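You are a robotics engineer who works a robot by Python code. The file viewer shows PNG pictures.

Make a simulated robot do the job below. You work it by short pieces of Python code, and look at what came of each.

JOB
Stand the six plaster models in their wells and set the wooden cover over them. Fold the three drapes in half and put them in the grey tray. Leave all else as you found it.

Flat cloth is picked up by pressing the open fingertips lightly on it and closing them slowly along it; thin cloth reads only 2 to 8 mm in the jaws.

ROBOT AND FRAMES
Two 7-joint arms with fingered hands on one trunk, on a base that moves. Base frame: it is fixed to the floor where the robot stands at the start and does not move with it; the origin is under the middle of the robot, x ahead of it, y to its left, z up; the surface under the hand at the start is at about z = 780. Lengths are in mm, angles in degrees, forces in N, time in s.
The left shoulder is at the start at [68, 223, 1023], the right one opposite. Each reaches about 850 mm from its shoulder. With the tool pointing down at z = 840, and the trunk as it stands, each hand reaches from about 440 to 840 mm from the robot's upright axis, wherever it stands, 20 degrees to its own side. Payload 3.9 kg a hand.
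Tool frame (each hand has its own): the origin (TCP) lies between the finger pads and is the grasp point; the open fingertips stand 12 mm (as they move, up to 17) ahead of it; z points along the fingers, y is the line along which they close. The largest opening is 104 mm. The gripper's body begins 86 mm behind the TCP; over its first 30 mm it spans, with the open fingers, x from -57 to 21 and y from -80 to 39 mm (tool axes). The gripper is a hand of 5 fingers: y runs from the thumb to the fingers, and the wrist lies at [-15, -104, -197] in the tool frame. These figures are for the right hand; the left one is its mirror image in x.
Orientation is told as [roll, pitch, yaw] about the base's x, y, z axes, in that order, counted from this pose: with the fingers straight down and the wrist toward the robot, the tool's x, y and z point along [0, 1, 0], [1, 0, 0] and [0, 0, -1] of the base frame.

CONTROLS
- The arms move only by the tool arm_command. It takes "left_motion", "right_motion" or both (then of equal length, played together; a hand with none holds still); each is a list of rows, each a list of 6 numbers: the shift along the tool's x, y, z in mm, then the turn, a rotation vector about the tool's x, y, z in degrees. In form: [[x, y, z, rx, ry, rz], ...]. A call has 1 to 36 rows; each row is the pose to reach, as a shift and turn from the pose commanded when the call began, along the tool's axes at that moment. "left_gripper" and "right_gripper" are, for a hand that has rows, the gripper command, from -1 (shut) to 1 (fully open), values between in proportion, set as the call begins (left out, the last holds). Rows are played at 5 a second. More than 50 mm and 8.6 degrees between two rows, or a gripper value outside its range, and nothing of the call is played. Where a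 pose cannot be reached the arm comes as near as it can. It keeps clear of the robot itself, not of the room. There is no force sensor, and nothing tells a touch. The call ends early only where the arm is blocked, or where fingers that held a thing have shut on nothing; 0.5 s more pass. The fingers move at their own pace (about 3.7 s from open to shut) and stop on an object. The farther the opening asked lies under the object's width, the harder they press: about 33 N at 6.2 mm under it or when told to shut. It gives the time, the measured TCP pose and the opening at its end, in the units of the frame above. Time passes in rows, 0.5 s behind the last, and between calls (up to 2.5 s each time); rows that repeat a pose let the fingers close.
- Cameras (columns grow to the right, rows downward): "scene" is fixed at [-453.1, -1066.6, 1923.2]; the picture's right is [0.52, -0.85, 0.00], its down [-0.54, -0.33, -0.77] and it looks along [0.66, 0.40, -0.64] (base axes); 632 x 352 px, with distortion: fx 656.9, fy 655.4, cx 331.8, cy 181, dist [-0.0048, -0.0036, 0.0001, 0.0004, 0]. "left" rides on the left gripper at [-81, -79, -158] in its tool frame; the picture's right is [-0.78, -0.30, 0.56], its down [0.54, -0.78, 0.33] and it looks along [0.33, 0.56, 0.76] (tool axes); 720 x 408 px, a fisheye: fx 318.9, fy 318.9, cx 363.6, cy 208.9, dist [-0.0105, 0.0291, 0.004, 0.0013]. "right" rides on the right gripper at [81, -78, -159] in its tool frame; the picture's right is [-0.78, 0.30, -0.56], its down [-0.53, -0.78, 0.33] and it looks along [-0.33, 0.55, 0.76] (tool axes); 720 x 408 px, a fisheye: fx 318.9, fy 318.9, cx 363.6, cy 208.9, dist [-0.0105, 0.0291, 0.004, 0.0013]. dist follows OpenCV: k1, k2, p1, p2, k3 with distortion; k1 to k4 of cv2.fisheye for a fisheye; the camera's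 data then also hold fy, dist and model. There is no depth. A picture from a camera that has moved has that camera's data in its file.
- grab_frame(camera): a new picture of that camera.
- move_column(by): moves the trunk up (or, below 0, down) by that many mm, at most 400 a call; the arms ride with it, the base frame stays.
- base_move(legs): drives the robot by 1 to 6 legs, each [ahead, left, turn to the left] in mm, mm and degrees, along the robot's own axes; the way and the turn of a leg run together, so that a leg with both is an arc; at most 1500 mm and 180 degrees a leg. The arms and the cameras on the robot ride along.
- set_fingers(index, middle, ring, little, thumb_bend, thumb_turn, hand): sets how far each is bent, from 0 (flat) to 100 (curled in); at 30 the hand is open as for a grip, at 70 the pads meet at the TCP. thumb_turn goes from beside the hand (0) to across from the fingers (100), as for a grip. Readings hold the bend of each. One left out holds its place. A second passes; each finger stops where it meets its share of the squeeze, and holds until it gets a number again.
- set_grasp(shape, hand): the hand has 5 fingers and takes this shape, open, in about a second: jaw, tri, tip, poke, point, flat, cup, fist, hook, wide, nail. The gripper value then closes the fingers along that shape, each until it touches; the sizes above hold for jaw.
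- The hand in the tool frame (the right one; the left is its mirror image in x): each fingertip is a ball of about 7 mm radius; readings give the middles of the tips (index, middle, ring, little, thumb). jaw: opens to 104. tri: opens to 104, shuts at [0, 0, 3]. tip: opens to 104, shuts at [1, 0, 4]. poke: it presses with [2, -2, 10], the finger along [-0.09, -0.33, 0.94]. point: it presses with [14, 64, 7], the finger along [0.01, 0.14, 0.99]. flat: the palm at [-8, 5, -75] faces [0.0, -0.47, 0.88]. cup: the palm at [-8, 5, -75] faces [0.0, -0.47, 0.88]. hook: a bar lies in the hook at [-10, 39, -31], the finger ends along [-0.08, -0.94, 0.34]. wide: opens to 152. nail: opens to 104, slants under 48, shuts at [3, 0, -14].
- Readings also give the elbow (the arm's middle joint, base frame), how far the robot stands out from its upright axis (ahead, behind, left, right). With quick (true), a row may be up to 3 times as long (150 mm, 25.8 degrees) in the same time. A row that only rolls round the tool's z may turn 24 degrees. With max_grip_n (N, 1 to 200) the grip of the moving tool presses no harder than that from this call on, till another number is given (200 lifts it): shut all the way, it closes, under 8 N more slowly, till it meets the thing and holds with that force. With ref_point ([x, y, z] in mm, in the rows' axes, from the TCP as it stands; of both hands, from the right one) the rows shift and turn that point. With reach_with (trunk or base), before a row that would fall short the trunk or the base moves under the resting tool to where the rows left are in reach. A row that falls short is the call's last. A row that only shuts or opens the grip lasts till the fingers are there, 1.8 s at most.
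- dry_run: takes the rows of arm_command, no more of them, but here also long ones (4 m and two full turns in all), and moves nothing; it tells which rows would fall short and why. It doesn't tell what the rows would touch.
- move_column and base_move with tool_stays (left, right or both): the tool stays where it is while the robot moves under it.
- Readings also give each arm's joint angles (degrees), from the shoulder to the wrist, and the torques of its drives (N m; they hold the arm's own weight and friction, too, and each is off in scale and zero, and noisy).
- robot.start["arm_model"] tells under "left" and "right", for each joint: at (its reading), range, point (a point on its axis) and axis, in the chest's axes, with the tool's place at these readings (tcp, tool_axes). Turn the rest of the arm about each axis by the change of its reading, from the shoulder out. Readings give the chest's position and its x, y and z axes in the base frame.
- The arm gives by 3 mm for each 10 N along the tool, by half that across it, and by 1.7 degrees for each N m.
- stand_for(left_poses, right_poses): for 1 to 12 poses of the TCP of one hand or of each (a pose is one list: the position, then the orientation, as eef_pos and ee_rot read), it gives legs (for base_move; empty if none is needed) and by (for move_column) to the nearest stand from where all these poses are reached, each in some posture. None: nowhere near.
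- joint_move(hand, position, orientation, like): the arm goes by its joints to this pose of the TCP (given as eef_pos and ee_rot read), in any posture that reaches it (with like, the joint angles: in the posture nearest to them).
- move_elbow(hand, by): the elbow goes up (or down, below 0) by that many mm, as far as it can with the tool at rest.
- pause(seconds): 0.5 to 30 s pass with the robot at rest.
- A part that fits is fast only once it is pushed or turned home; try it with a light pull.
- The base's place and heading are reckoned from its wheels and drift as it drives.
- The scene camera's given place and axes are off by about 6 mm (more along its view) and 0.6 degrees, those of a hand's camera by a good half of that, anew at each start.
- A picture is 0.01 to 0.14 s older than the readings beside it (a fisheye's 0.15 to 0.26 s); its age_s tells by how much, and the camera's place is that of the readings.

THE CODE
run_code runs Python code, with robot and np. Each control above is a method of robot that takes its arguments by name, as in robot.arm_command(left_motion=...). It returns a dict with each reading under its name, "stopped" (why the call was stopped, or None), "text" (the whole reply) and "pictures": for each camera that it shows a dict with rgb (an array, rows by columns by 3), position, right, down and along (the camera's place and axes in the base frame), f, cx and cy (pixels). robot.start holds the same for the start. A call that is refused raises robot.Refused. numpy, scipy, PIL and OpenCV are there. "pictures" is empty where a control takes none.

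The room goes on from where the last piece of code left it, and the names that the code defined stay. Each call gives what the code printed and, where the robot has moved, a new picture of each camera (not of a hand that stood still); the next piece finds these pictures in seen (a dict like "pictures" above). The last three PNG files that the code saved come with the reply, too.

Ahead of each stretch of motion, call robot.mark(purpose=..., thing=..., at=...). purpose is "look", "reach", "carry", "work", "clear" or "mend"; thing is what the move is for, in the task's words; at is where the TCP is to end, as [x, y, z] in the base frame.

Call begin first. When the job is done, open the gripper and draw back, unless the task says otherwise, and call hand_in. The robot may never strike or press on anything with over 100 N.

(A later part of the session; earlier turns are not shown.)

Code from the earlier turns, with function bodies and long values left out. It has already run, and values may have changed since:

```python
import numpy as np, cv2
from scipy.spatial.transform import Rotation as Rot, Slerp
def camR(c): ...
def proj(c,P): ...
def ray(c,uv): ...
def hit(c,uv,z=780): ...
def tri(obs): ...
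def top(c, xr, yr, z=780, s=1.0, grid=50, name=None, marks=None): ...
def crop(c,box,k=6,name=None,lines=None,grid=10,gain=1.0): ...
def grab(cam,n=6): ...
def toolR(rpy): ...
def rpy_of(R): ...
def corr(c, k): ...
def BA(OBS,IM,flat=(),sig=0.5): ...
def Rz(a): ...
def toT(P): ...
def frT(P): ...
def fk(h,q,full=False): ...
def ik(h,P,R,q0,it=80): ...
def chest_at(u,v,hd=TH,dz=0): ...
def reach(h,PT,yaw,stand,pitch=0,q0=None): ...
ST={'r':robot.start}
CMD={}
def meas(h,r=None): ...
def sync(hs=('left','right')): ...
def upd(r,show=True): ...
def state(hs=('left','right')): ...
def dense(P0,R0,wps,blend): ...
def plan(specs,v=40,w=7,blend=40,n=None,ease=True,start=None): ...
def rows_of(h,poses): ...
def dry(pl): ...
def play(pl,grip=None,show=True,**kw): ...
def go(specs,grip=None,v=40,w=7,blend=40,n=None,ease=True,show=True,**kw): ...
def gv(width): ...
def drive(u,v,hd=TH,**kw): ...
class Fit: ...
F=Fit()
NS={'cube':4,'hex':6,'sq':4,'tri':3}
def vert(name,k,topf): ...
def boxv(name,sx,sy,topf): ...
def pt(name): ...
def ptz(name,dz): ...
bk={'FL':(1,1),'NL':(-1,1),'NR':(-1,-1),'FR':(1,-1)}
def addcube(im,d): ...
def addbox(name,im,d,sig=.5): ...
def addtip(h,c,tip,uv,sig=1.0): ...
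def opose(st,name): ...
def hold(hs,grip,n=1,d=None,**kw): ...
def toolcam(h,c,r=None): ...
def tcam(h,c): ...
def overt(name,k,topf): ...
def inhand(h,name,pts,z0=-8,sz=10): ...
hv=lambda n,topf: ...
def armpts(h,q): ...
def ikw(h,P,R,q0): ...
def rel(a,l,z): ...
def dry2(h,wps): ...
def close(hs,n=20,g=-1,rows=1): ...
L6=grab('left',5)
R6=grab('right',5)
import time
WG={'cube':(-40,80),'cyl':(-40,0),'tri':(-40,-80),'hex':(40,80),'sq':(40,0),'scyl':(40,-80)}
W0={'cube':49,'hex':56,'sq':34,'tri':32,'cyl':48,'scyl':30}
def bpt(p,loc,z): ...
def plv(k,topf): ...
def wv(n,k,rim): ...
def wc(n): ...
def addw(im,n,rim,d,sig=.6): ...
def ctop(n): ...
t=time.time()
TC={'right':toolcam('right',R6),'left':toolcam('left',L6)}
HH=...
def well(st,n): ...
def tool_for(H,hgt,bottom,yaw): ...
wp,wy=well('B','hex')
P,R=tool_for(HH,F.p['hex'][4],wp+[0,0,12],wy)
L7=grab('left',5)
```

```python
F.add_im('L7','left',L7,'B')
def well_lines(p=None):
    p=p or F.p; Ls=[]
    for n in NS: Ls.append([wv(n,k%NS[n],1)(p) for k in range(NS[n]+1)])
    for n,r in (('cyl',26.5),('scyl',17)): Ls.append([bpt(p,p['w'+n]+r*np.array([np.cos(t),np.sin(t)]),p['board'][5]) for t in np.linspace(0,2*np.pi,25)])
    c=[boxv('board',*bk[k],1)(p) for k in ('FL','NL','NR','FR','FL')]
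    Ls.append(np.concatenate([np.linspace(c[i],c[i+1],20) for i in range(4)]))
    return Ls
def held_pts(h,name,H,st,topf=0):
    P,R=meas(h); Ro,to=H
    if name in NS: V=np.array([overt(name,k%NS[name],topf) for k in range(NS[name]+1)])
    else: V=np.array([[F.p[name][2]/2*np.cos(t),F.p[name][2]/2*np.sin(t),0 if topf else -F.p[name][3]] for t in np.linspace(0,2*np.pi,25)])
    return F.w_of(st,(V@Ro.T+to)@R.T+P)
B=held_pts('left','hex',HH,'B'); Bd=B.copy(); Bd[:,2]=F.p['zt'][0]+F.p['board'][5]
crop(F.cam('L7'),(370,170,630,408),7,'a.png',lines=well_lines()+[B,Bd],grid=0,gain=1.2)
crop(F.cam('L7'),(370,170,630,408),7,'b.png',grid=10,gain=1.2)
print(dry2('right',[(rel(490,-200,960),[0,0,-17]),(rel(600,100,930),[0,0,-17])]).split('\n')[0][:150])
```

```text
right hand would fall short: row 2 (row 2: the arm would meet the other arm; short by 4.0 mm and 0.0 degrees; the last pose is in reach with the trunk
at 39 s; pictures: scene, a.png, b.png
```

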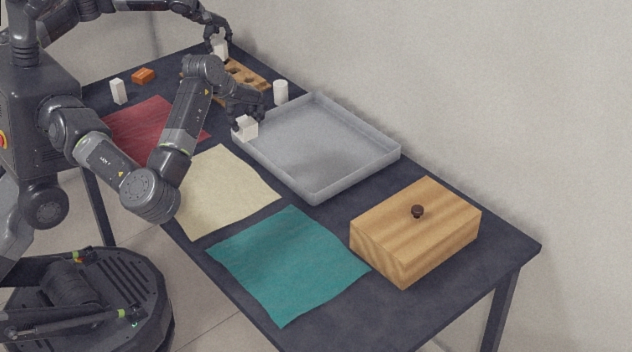

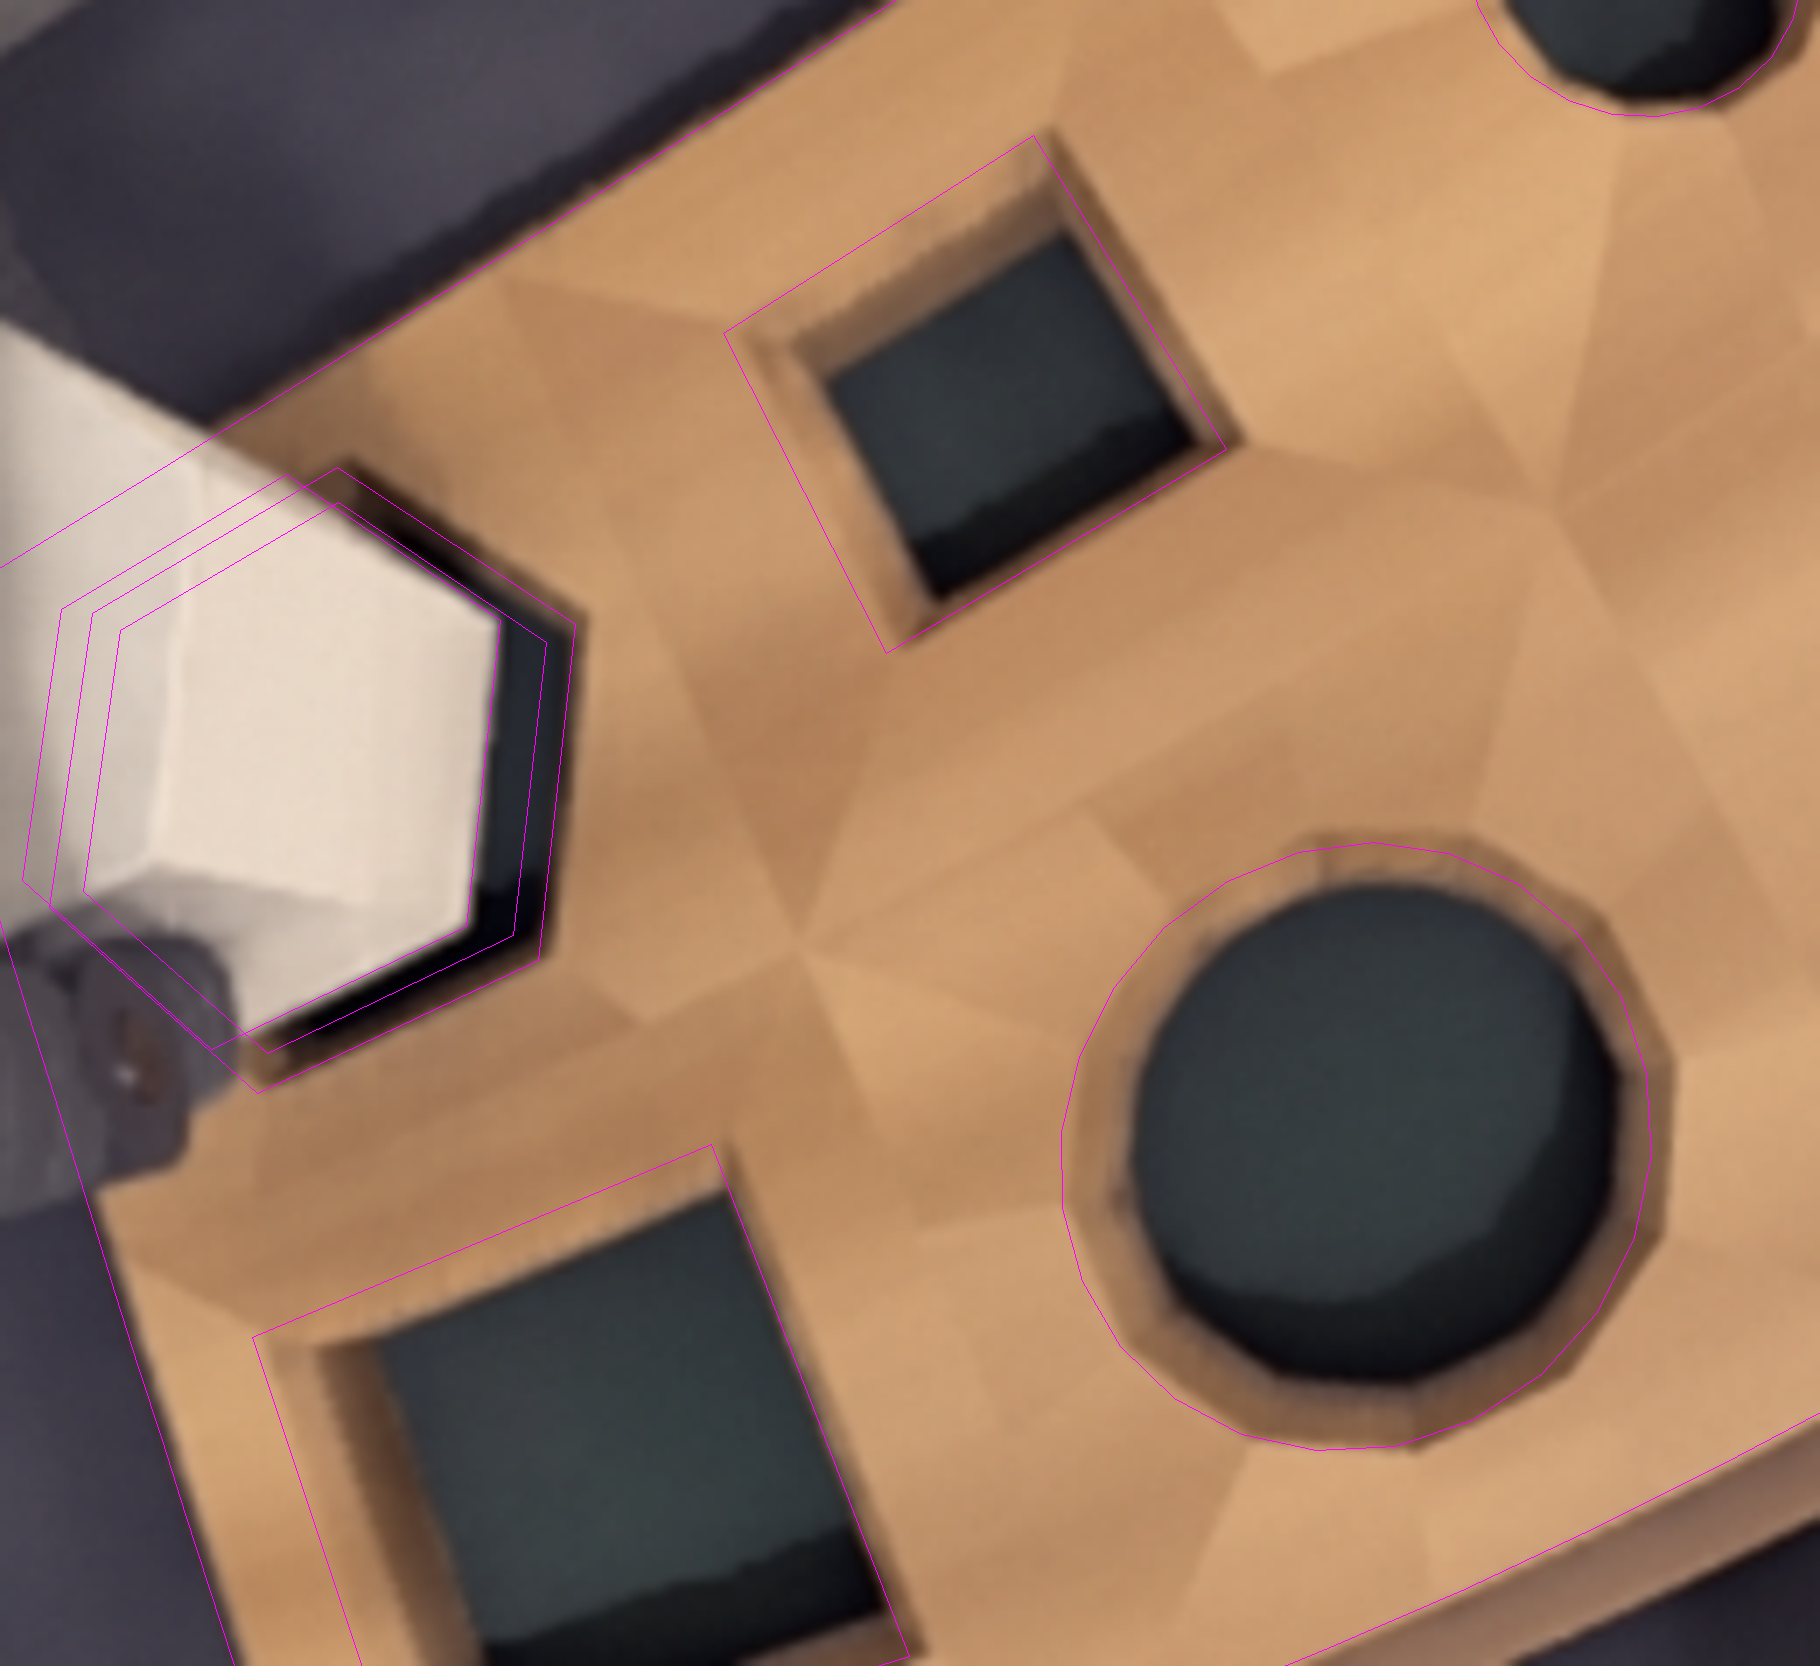

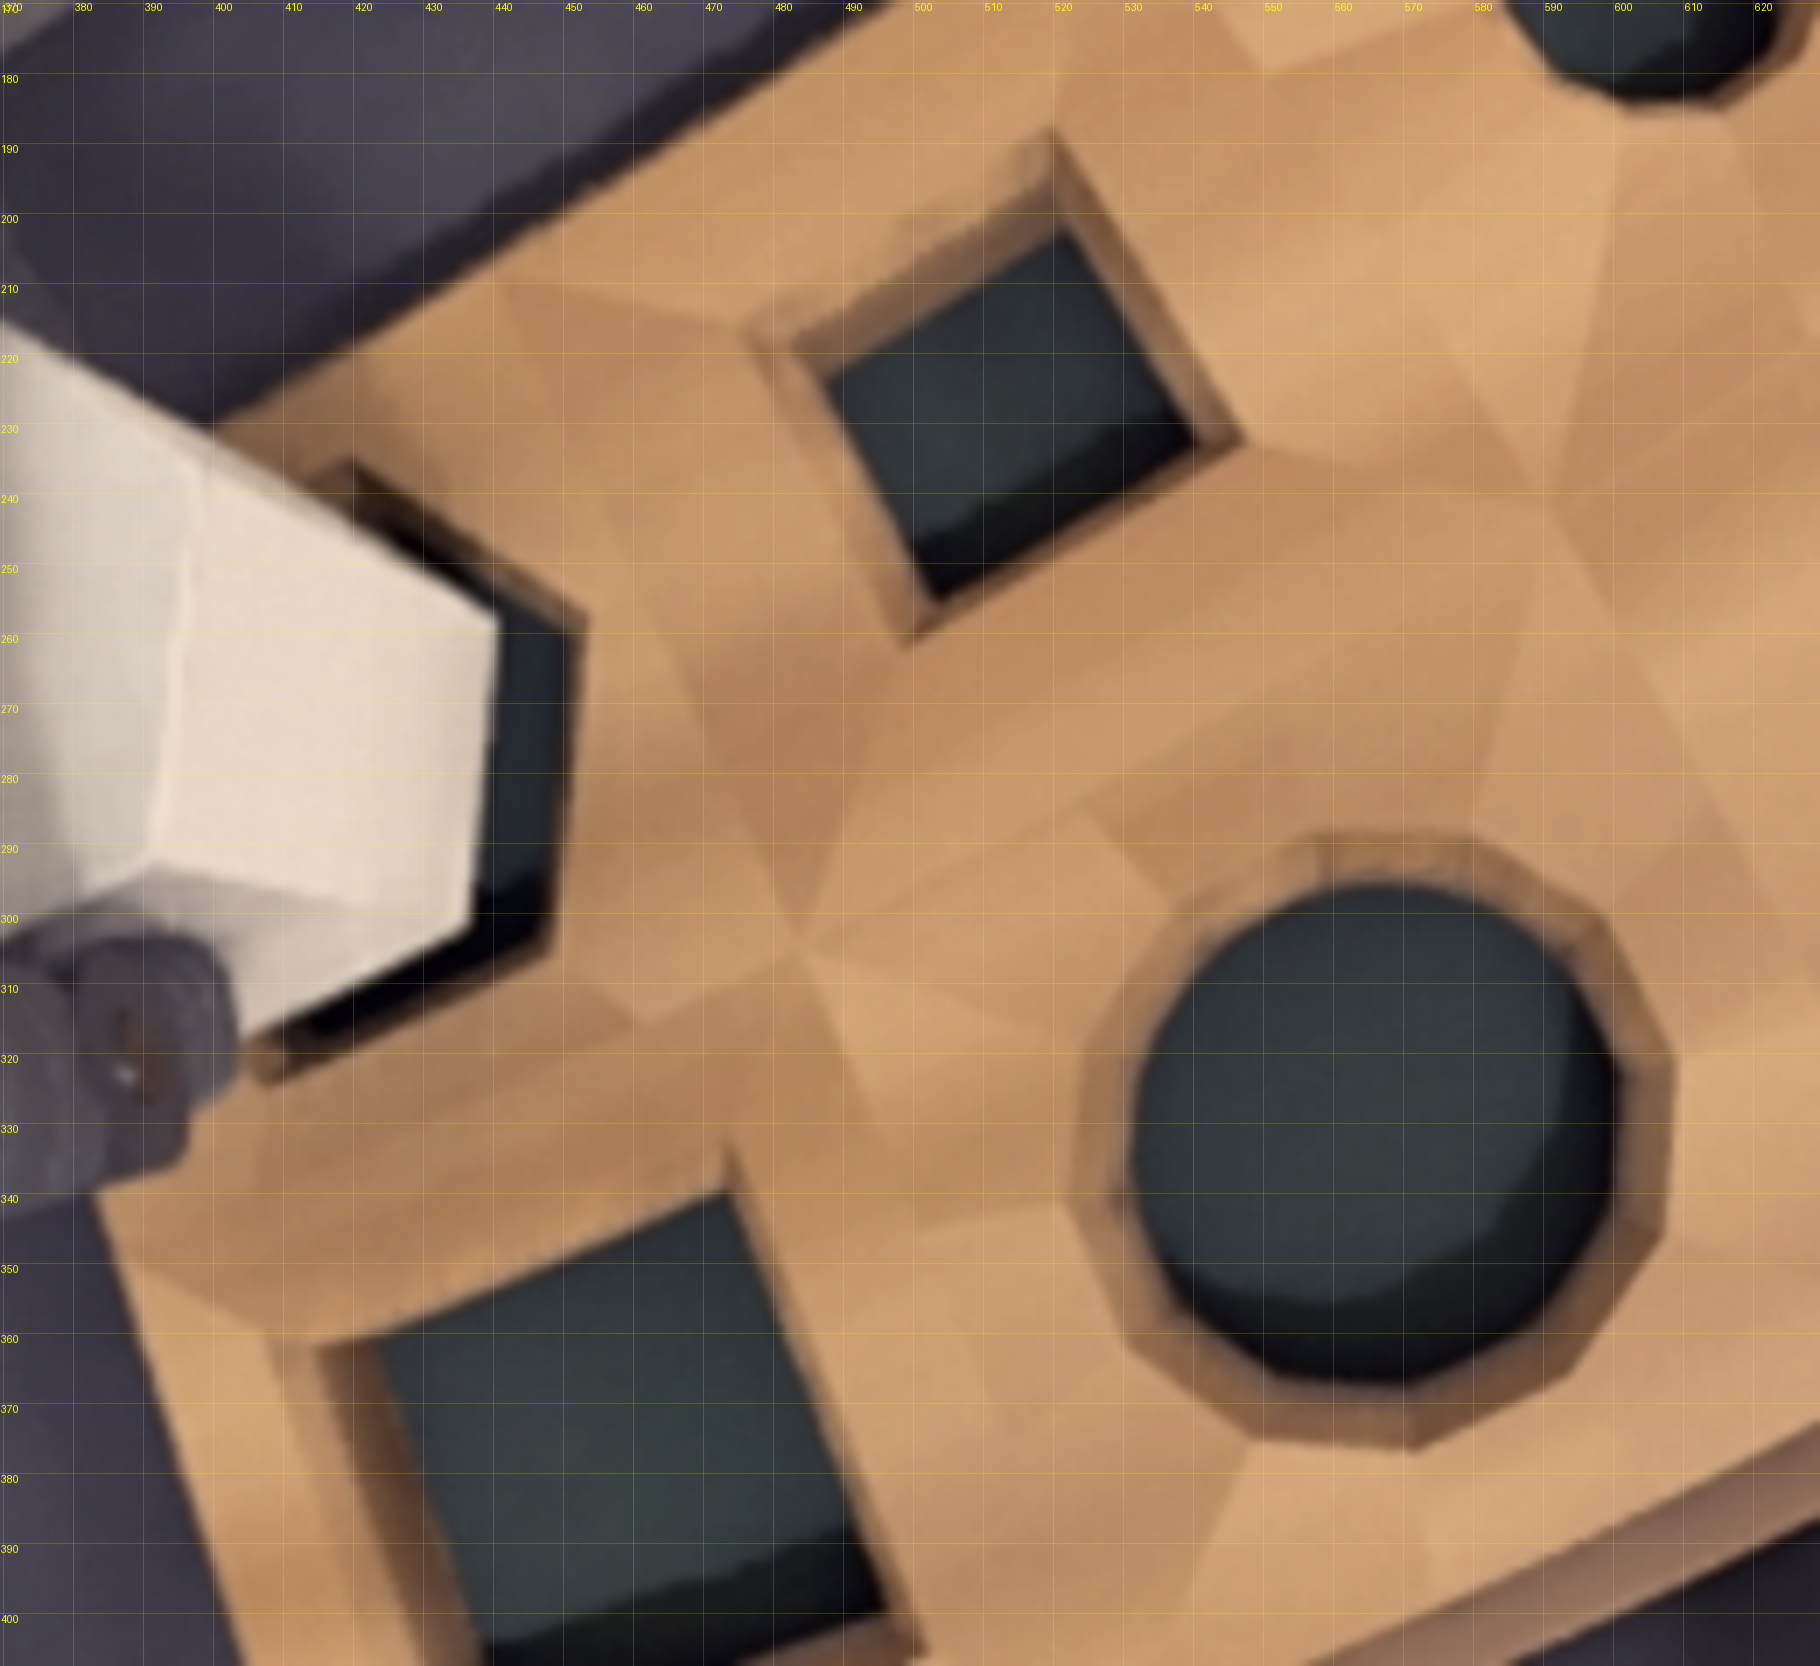

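```python
def px(box,k,d): return {a:(box[0]+u/k-.5,box[1]+v/k-.5) for a,(u,v) in d.items()}
bx=(370,170)
addw('L7','hex',1,px(bx,7,{5:(350,457),4:(590,612),3:(551,957),2:(268,1090)}))
addw('L7','sq',1,px(bx,7,{3:(1051,124),2:(1248,441),1:(901,653),0:(735,325)})); addw('L7','sq',0,px(bx,7,{3:(1066,229),0:(825,380)}))
addw('L7','cube',1,px(bx,7,{3:(728,1132),2:(931,1655),0:(262,1330)})); addw('L7','cube',0,px(bx,7,{3:(727,1189),0:(377,1348)}))
F.add('L7',wc('cyl'),px(bx,7,{0:(1372,1140)})[0],tag='wcyl')
F.solve(); F.show('calleft','zt','stB','board','plinth','floor','imL7',*['ww'+n for n in NS])
def seen_at(im,st,Pw):
    # a world point as the hand of picture im would have to be commanded (takes out that picture's pose error)
    cam,c,_=F.im[im]; a=F.cam(im); b=corr(c,F.p['cal'+cam])
    return b['position']+(camR(a)@(np.array(Pw)-a['position']))@camR(b)
TC['left']=toolcam('left',L7)
HH=inhand('left','hex',[(5,1,(363.6,211)),(0,1,(326.3,237.4)),(3,1,(391.4,293)),(4,0,(440.9,257.8)),(3,0,(436.3,302.2))],z0=-14.5,sz=1.5)
def misfit(h,n,H,im,st):
    wp=seen_at(im,st,wc(n)(F.p)); P,R=meas(h); hg=F.p[n][4] if n in NS else F.p[n][3]
    b=P+R@(H[1]+H[0]@[0,0,-hg]); Ro=R@H[0]
    print('well - bottom',wp-b,'object rpy',Rot.from_matrix(Ro).as_euler('xyz',degrees=True),'well yaw %.1f'%well(st,n)[1]); return wp-b
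d=misfit('left','hex',HH,'L7','B')
```

```text
S0 n 35 rms 0.23 []
L0 n 11 rms 0.18 []
R0 n 15 rms 0.24 []
R2 n 7 rms 0.21 []
R1 n 12 rms 0.22 []
L1 n 10 rms 0.23 []
L2 n 20 rms 0.32 [('sq', [-1.1, -0.0])]
R3 n 6 rms 0.43 [('cubeBFL', [0.3, -1.1])]
L3 n 8 rms 0.26 []
L6 n 30 rms 0.59 [('boardTFR', [-0.3, 1.9]), ('whex4f', [1.6, 1.8]), ('wtri0f', [-1.3, 0.1])]
R6 n 33 rms 0.39 []
L7 n 16 rms 0.59 [('wcube3f', [3.0, -0.0])]
calleft [0.02, -0.23, -0.04, -1.82, 1.05, 5.31] +- [0.1, 0.14, 0.09, 0.71, 0.63, 1.36]
zt [779.47] +- [1.3]
stB [-1.71, -3.36, -0.03] +- [1.44, 2.05, 0.18]
board [934.8, 214.64, -15.69, 160.58, 241.16, 26.03] +- [1.69, 1.31, 0.19, 0.8, 0.78, 0.71]
plinth [184.35, 263.94, 7.26] +- [0.87, 0.84, 0.8]
floor [10.37] +- [0.92]
imL7 [0.01, 0.03, -0.01, -0.42, 0.39, 0.62] +- [0.06, 0.07, 0.06, 0.53, 0.49, 0.66]
wwcube [53.17, 44.36] +- [0.34, 0.53]
wwhex [58.95, 50.34] +- [0.4, 1.18]
wwsq [38.1, 30.21] +- [0.29, 0.51]
wwtri [37.22, 29.08] +- [0.31, 0.75]
hex top centre in tool [  0.2  -0.5 -14.8] rot (about fwd,left,up) [-1.4  0.5 -1.4] sd [0.3 0.3 0.5 0.3 0.3 0.3] bottom [-1.2 -1.1 43.8] res [-0.3  0.6 -0.1 -0.6  0.2 -0.1  0.2  0.3  0.1 -0.2]
well - bottom [  0.2  -1.  -12.5] object rpy [  0.6  -0.2 -15.3] well yaw -15.7
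at 39 s; pictures: none, as the robot has not moved
```

```python
def insert(h,n,H,d,st,extra=1.0,rows=8):
    P,R=meas(h); hg=F.p[n][4] if n in NS else F.p[n][3]
    b=P+R@(H[1]+H[0]@[0,0,-hg]); yaw=well(st,n)[1]
    if n not in NS: yaw=Rot.from_matrix(R@H[0]).as_euler('xyz',degrees=True)[2]
    Pn,Rn=tool_for(H,hg,b+d,yaw)
    Pn=Pn+(CMD[h][0]-P); Rn=Rn@R.T@CMD[h][1]
    depth=F.p['board'][5]-9.0
    a=[(Pn+[0,0,max(2,-d[2]*.55)],Rn),(Pn+[0,0,2],Rn)]+[(Pn+[0,0,2-(depth+extra+2)*t],Rn) for t in np.linspace(0,1,rows-1)[1:]]
    return play({h:a})
r=insert('left','hex',HH,d,'B')
L8=grab('left',3); F.add_im('L8','left',L8,'B')
crop(F.cam('L8'),(300,170,560,380),6,'a.png',lines=well_lines()+[held_pts('left','hex',HH,'B',1)],grid=0,gain=1.2)
print(r['left_joint torques'])
```

```text
left [996.5, 283.9, 832.0] [1.7, -0.3, -14.4] w 41.8 q [102.6, 28.2, -90.4, 74.1, 60.3, -67.4, 53.9]
t 41.0 base [281.9, 338.7, -16.5] chest [313.0, 329.9, 1031.8]
left err [-0.4 -0.5  0.5] rows 8
[17.3, -0.22, 7.31, 0.01, -0.48, 0.52, 0.11]
at 41 s; pictures: scene, left, a.png
```

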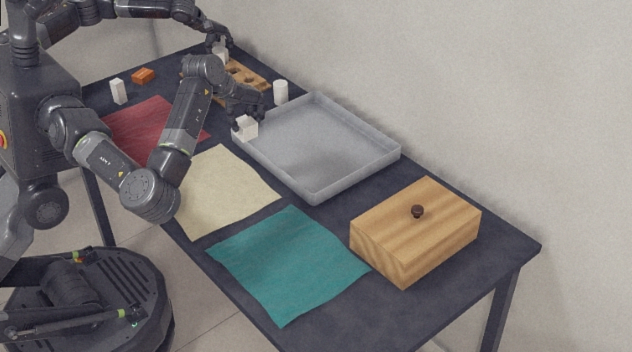

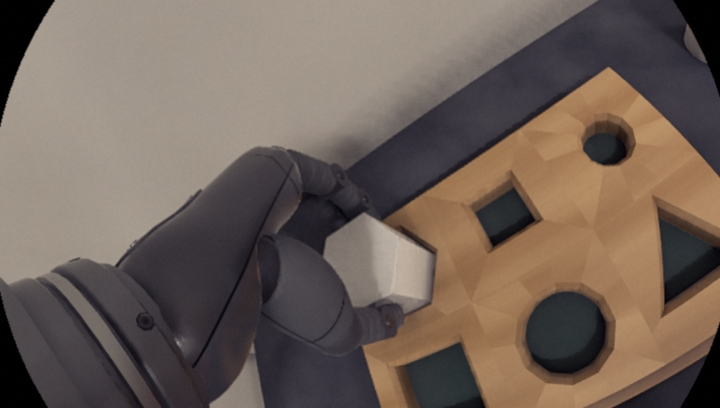

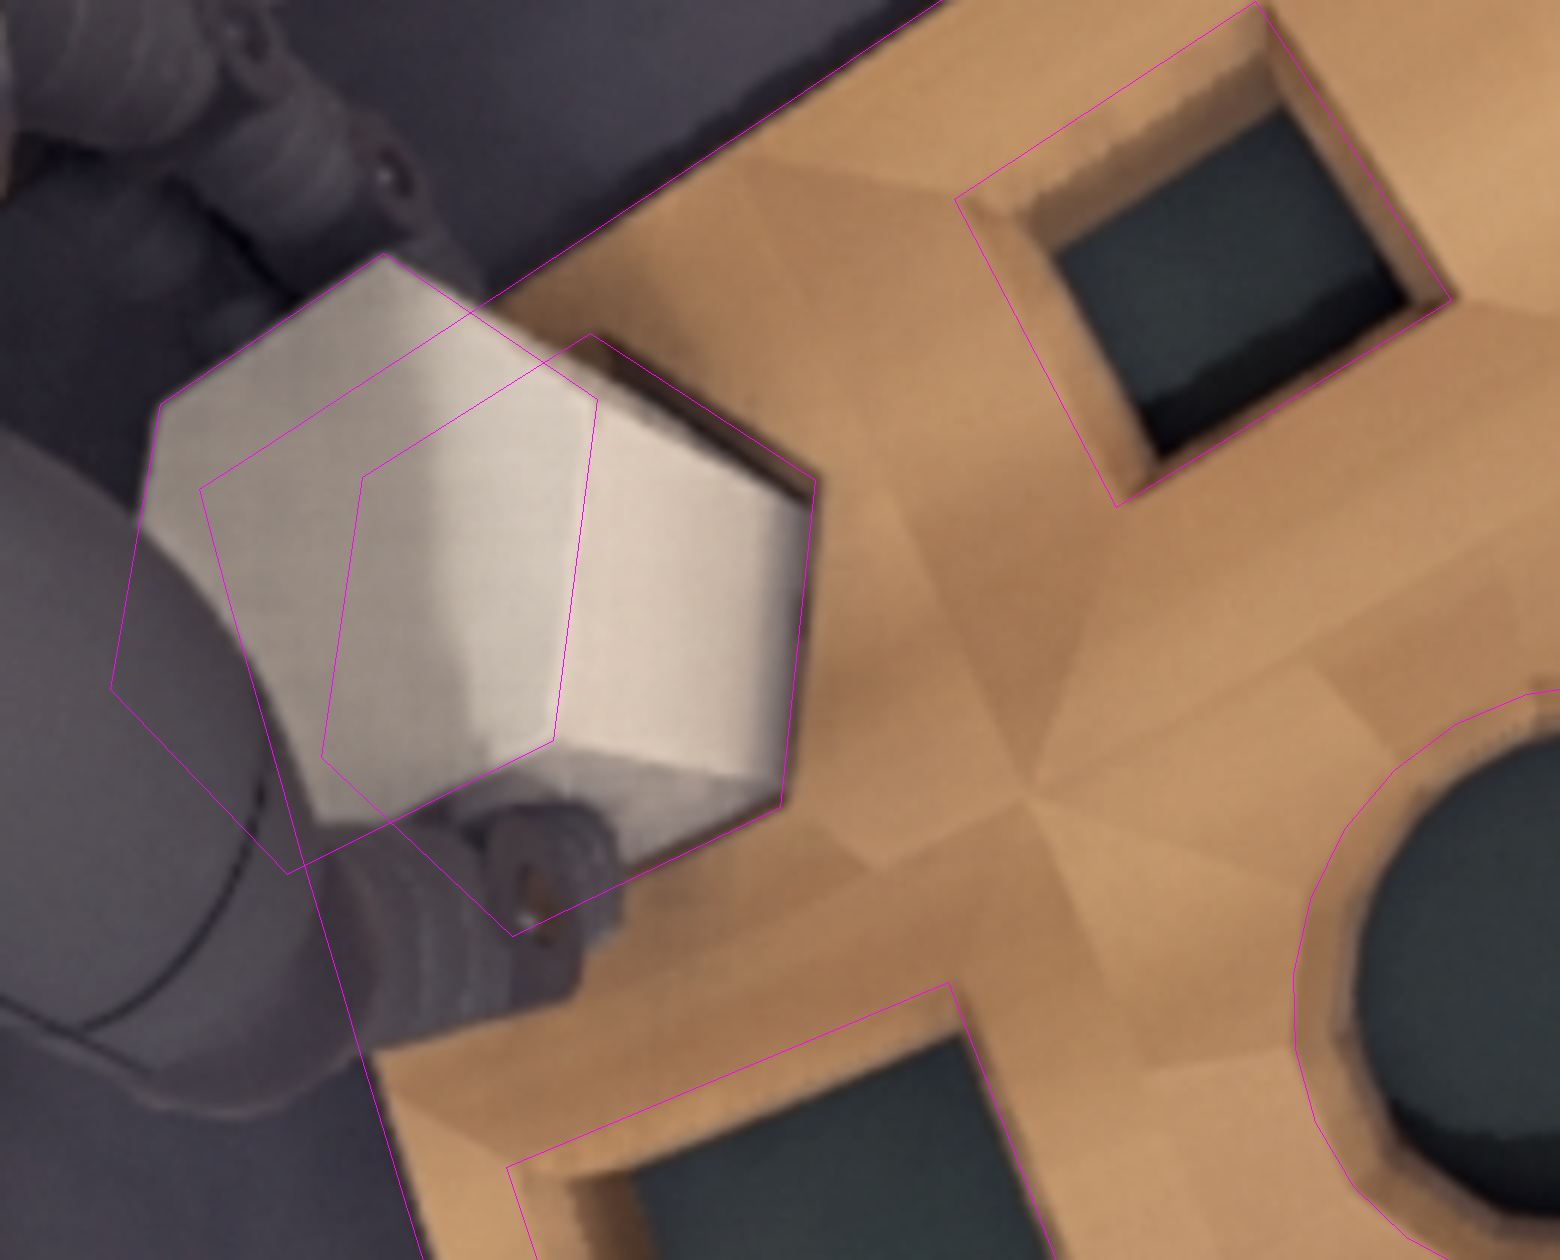

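```python
def release(h,w):
    return upd(robot.arm_command(**{h+'_motion':[[0]*6],h+'_gripper':gv(w)}),[h])
robot.mark(purpose='clear',thing='hexagonal prism',at=(CMD['left'][0]+[0,0,80]).round().tolist())
r=release('left',64); print(r['left_fingertips'])
TC['right']=toolcam('right',grab('right',1))
HC=inhand('right','cube',[(0,1,(347.8,215)),(3,1,(397,254)),(1,1,(322,280.7)),(1,0,(284.7,287.7)),(0,0,(309,232.5))],z0=-7)
wp,wy=well('B','cube'); Pc,Rc_=tool_for(HC,F.p['cube'][4],wp+[0,0,12],wy); print(Pc,rpy_of(Rc_))
ps,ys=opose('B','sq'); print(ps,ys)
pl=plan({'left':[(CMD['left'][0]+[0,0,100],None),(ps+[30,10,160],[0,0,ys-80]),(ps+[0,0,125],[0,0,ys-90])],
         'right':[(rel(500,-190,965),[0,0,-17]),(Pc+[0,0,90],Rc_),(Pc,Rc_)]},v=36,blend=60)
print(len(pl['left']),dry(pl))
```

```text
left [996.5, 283.7, 832.3] [1.7, -0.3, -14.4] w 63.5 q [102.6, 28.2, -90.4, 74.1, 60.3, -67.4, 53.8]
t 42.5 base [281.9, 338.7, -16.5] chest [313.0, 329.8, 1031.8]
[[-9.3, 38.9, 4.6], [8.9, 38.3, 4.6], [24.6, -5.8, -56.4], [37.3, -6.6, -62.4], [0.8, -41.1, 3.6]]
cube top centre in tool [-1.8 -0.1 -7.6] rot (about fwd,left,up) [ 6.6  1.4 -0.3] sd [0.3 0.3 0.7 0.3 0.3 0.3] bottom [ 3.3 -1.2 36.9] res [ 0.3  0.4 -0.1 -0.5 -0.1 -0.1 -0.4  0.2  0.3  0.1]
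[920.  307.2 854.5] [ -6.6  -1.4 -15.3]
[668.  417.5 779.5] -4.990427460196314
21 every row is in reach
left fingertips at the last pose, as now bent (base frame): [[655.0, 378.0, 900.0], [673.0, 377.0, 900.0], [693.0, 420.0, 961.0], [705.0, 420.0, 967.0], [672.0, 457.0, 901.0]]
right fingertips at the last pose, as now bent (base frame): [[946.0, 308.0, 850.0], [942.0, 292.0, 853.0], [910.0, 292.0, 923.0], [905.0, 282.0, 928.0], [892.0, 316.0, 851.0]]
at 43 s; pictures: scene, left
```

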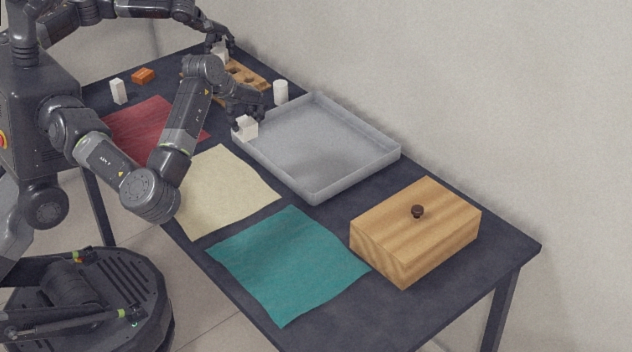

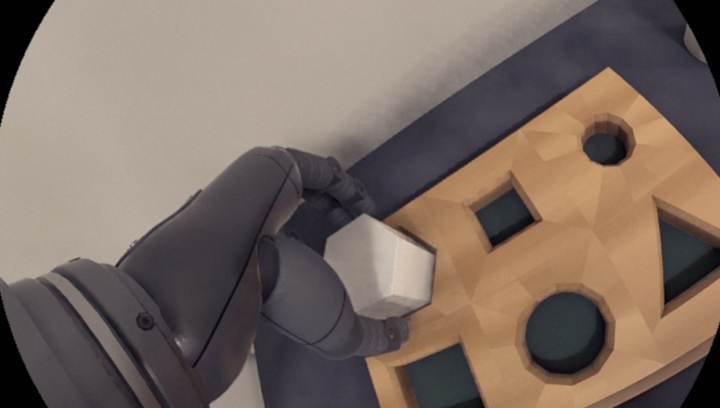

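```python
robot.mark(purpose='carry',thing='plaster cube into its well (left hand goes on to the square prism)',at=(Pc-[0,0,29]).round().tolist())
r=play(pl)
R9=grab('right',5); L9=grab('left',4); F.add_im('R9','right',R9,'B'); F.add_im('L9','left',L9,'B')
B=held_pts('right','cube',HC,'B'); Bd=B.copy(); Bd[:,2]=F.p['zt'][0]+F.p['board'][5]
crop(F.cam('R9'),(220,130,460,370),7,'a.png',lines=well_lines()+[held_pts('right','cube',HC,'B',1),B,Bd],grid=0,gain=1.2)
crop(F.cam('R9'),(220,130,460,370),7,'b.png',grid=10,gain=1.2)
crop(F.cam('L9'),(340,200,500,360),7,'c.png',lines=[hv('sq',1),hv('sq',0)],grid=10)
```

```text
STOPPED: stopped in row 21 (right hand): the arm was blocked; the commanded pose is now the measured one
left [668.4, 418.7, 904.8] [-0.1, -0.3, -94.9] w 63.8 q [101.8, 74.9, -72.3, 133.0, 114.5, -67.6, -19.8]
right [779.1, 115.4, 958.6] [0.1, -1.4, -14.8] w 37.2 q [-58.6, 147.8, 90.1, 107.7, 72.1, -84.2, 74.8]
t 49.6 base [281.9, 338.7, -16.5] chest [313.3, 332.2, 1032.2]
left err [0.4 1.2 0.3] rows 21
right err [-140.9 -191.8  104.1] rows 21
time_s: 49.6
left_eef_pos: [668.4, 418.7, 904.8]
left_ee_rot: [-0.1, -0.3, -94.9]
left_width: 63.8
left_shape: tri
left_bend: [46.0, 45.0, 95.0, 96.0, 45.0, 100.0]
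left_fingertips: [[-8.0, 39.5, 4.0], [8.9, 38.3, 4.6], [25.0, -7.5, -55.4], [35.8, -8.2, -61.6], [0.1, -41.1, 2.7]]
left_joint angles: [101.8, 74.9, -72.3, 133.0, 114.5, -67.6, -19.8]
left_joint torques: [7.55, 0.27, 5.7, -1.05, 0.28, 0.57, 0.12]
left_elbow: [602.0, 803.0, 1031.0]
right_eef_pos: [779.1, 115.4, 958.6]
right_ee_rot: [0.1, -1.4, -14.8]
right_width: 37.2
right_shape: tri
right_bend: [56.0, 56.0, 100.0, 100.0, 55.0, 100.0]
right_fingertips: [[9.0, 26.2, 4.0], [-7.5, 26.3, 4.1], [-25.7, -3.7, -66.3], [-36.9, -5.6, -69.9], [1.4, -28.7, 3.7]]
right_joint angles: [-58.6, 147.8, 90.1, 107.7, 72.1, -84.2, 74.8]
right_joint torques: [16.14, 0.67, 6.79, -2.09, -0.9, 0.24, 0.05]
right_elbow: [499.0, -122.0, 1122.0]
left joints allow a turn about the tool's z of: [180.0, -30.0]
right joints allow a turn about the tool's z of: [0.0, -90.0]
trunk travel left (down, up): [-152.0, 239.0]
robot x, y, heading: [281.9, 338.7, -16.5]
stands out: [600.0, 430.0, 600.0, 440.0]
chest position: [313.3, 332.2, 1032.2]
chest axes: [[0.9377, -0.2815, -0.2037], [0.2873, 0.9578, -0.0009], [0.1954, -0.0577, 0.979]]
stopped in row 21 (right hand): the arm was blocked; the commanded pose is now the measured one
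at 50 s; pictures: scene, right, left, a.png, b.png, c.png
```

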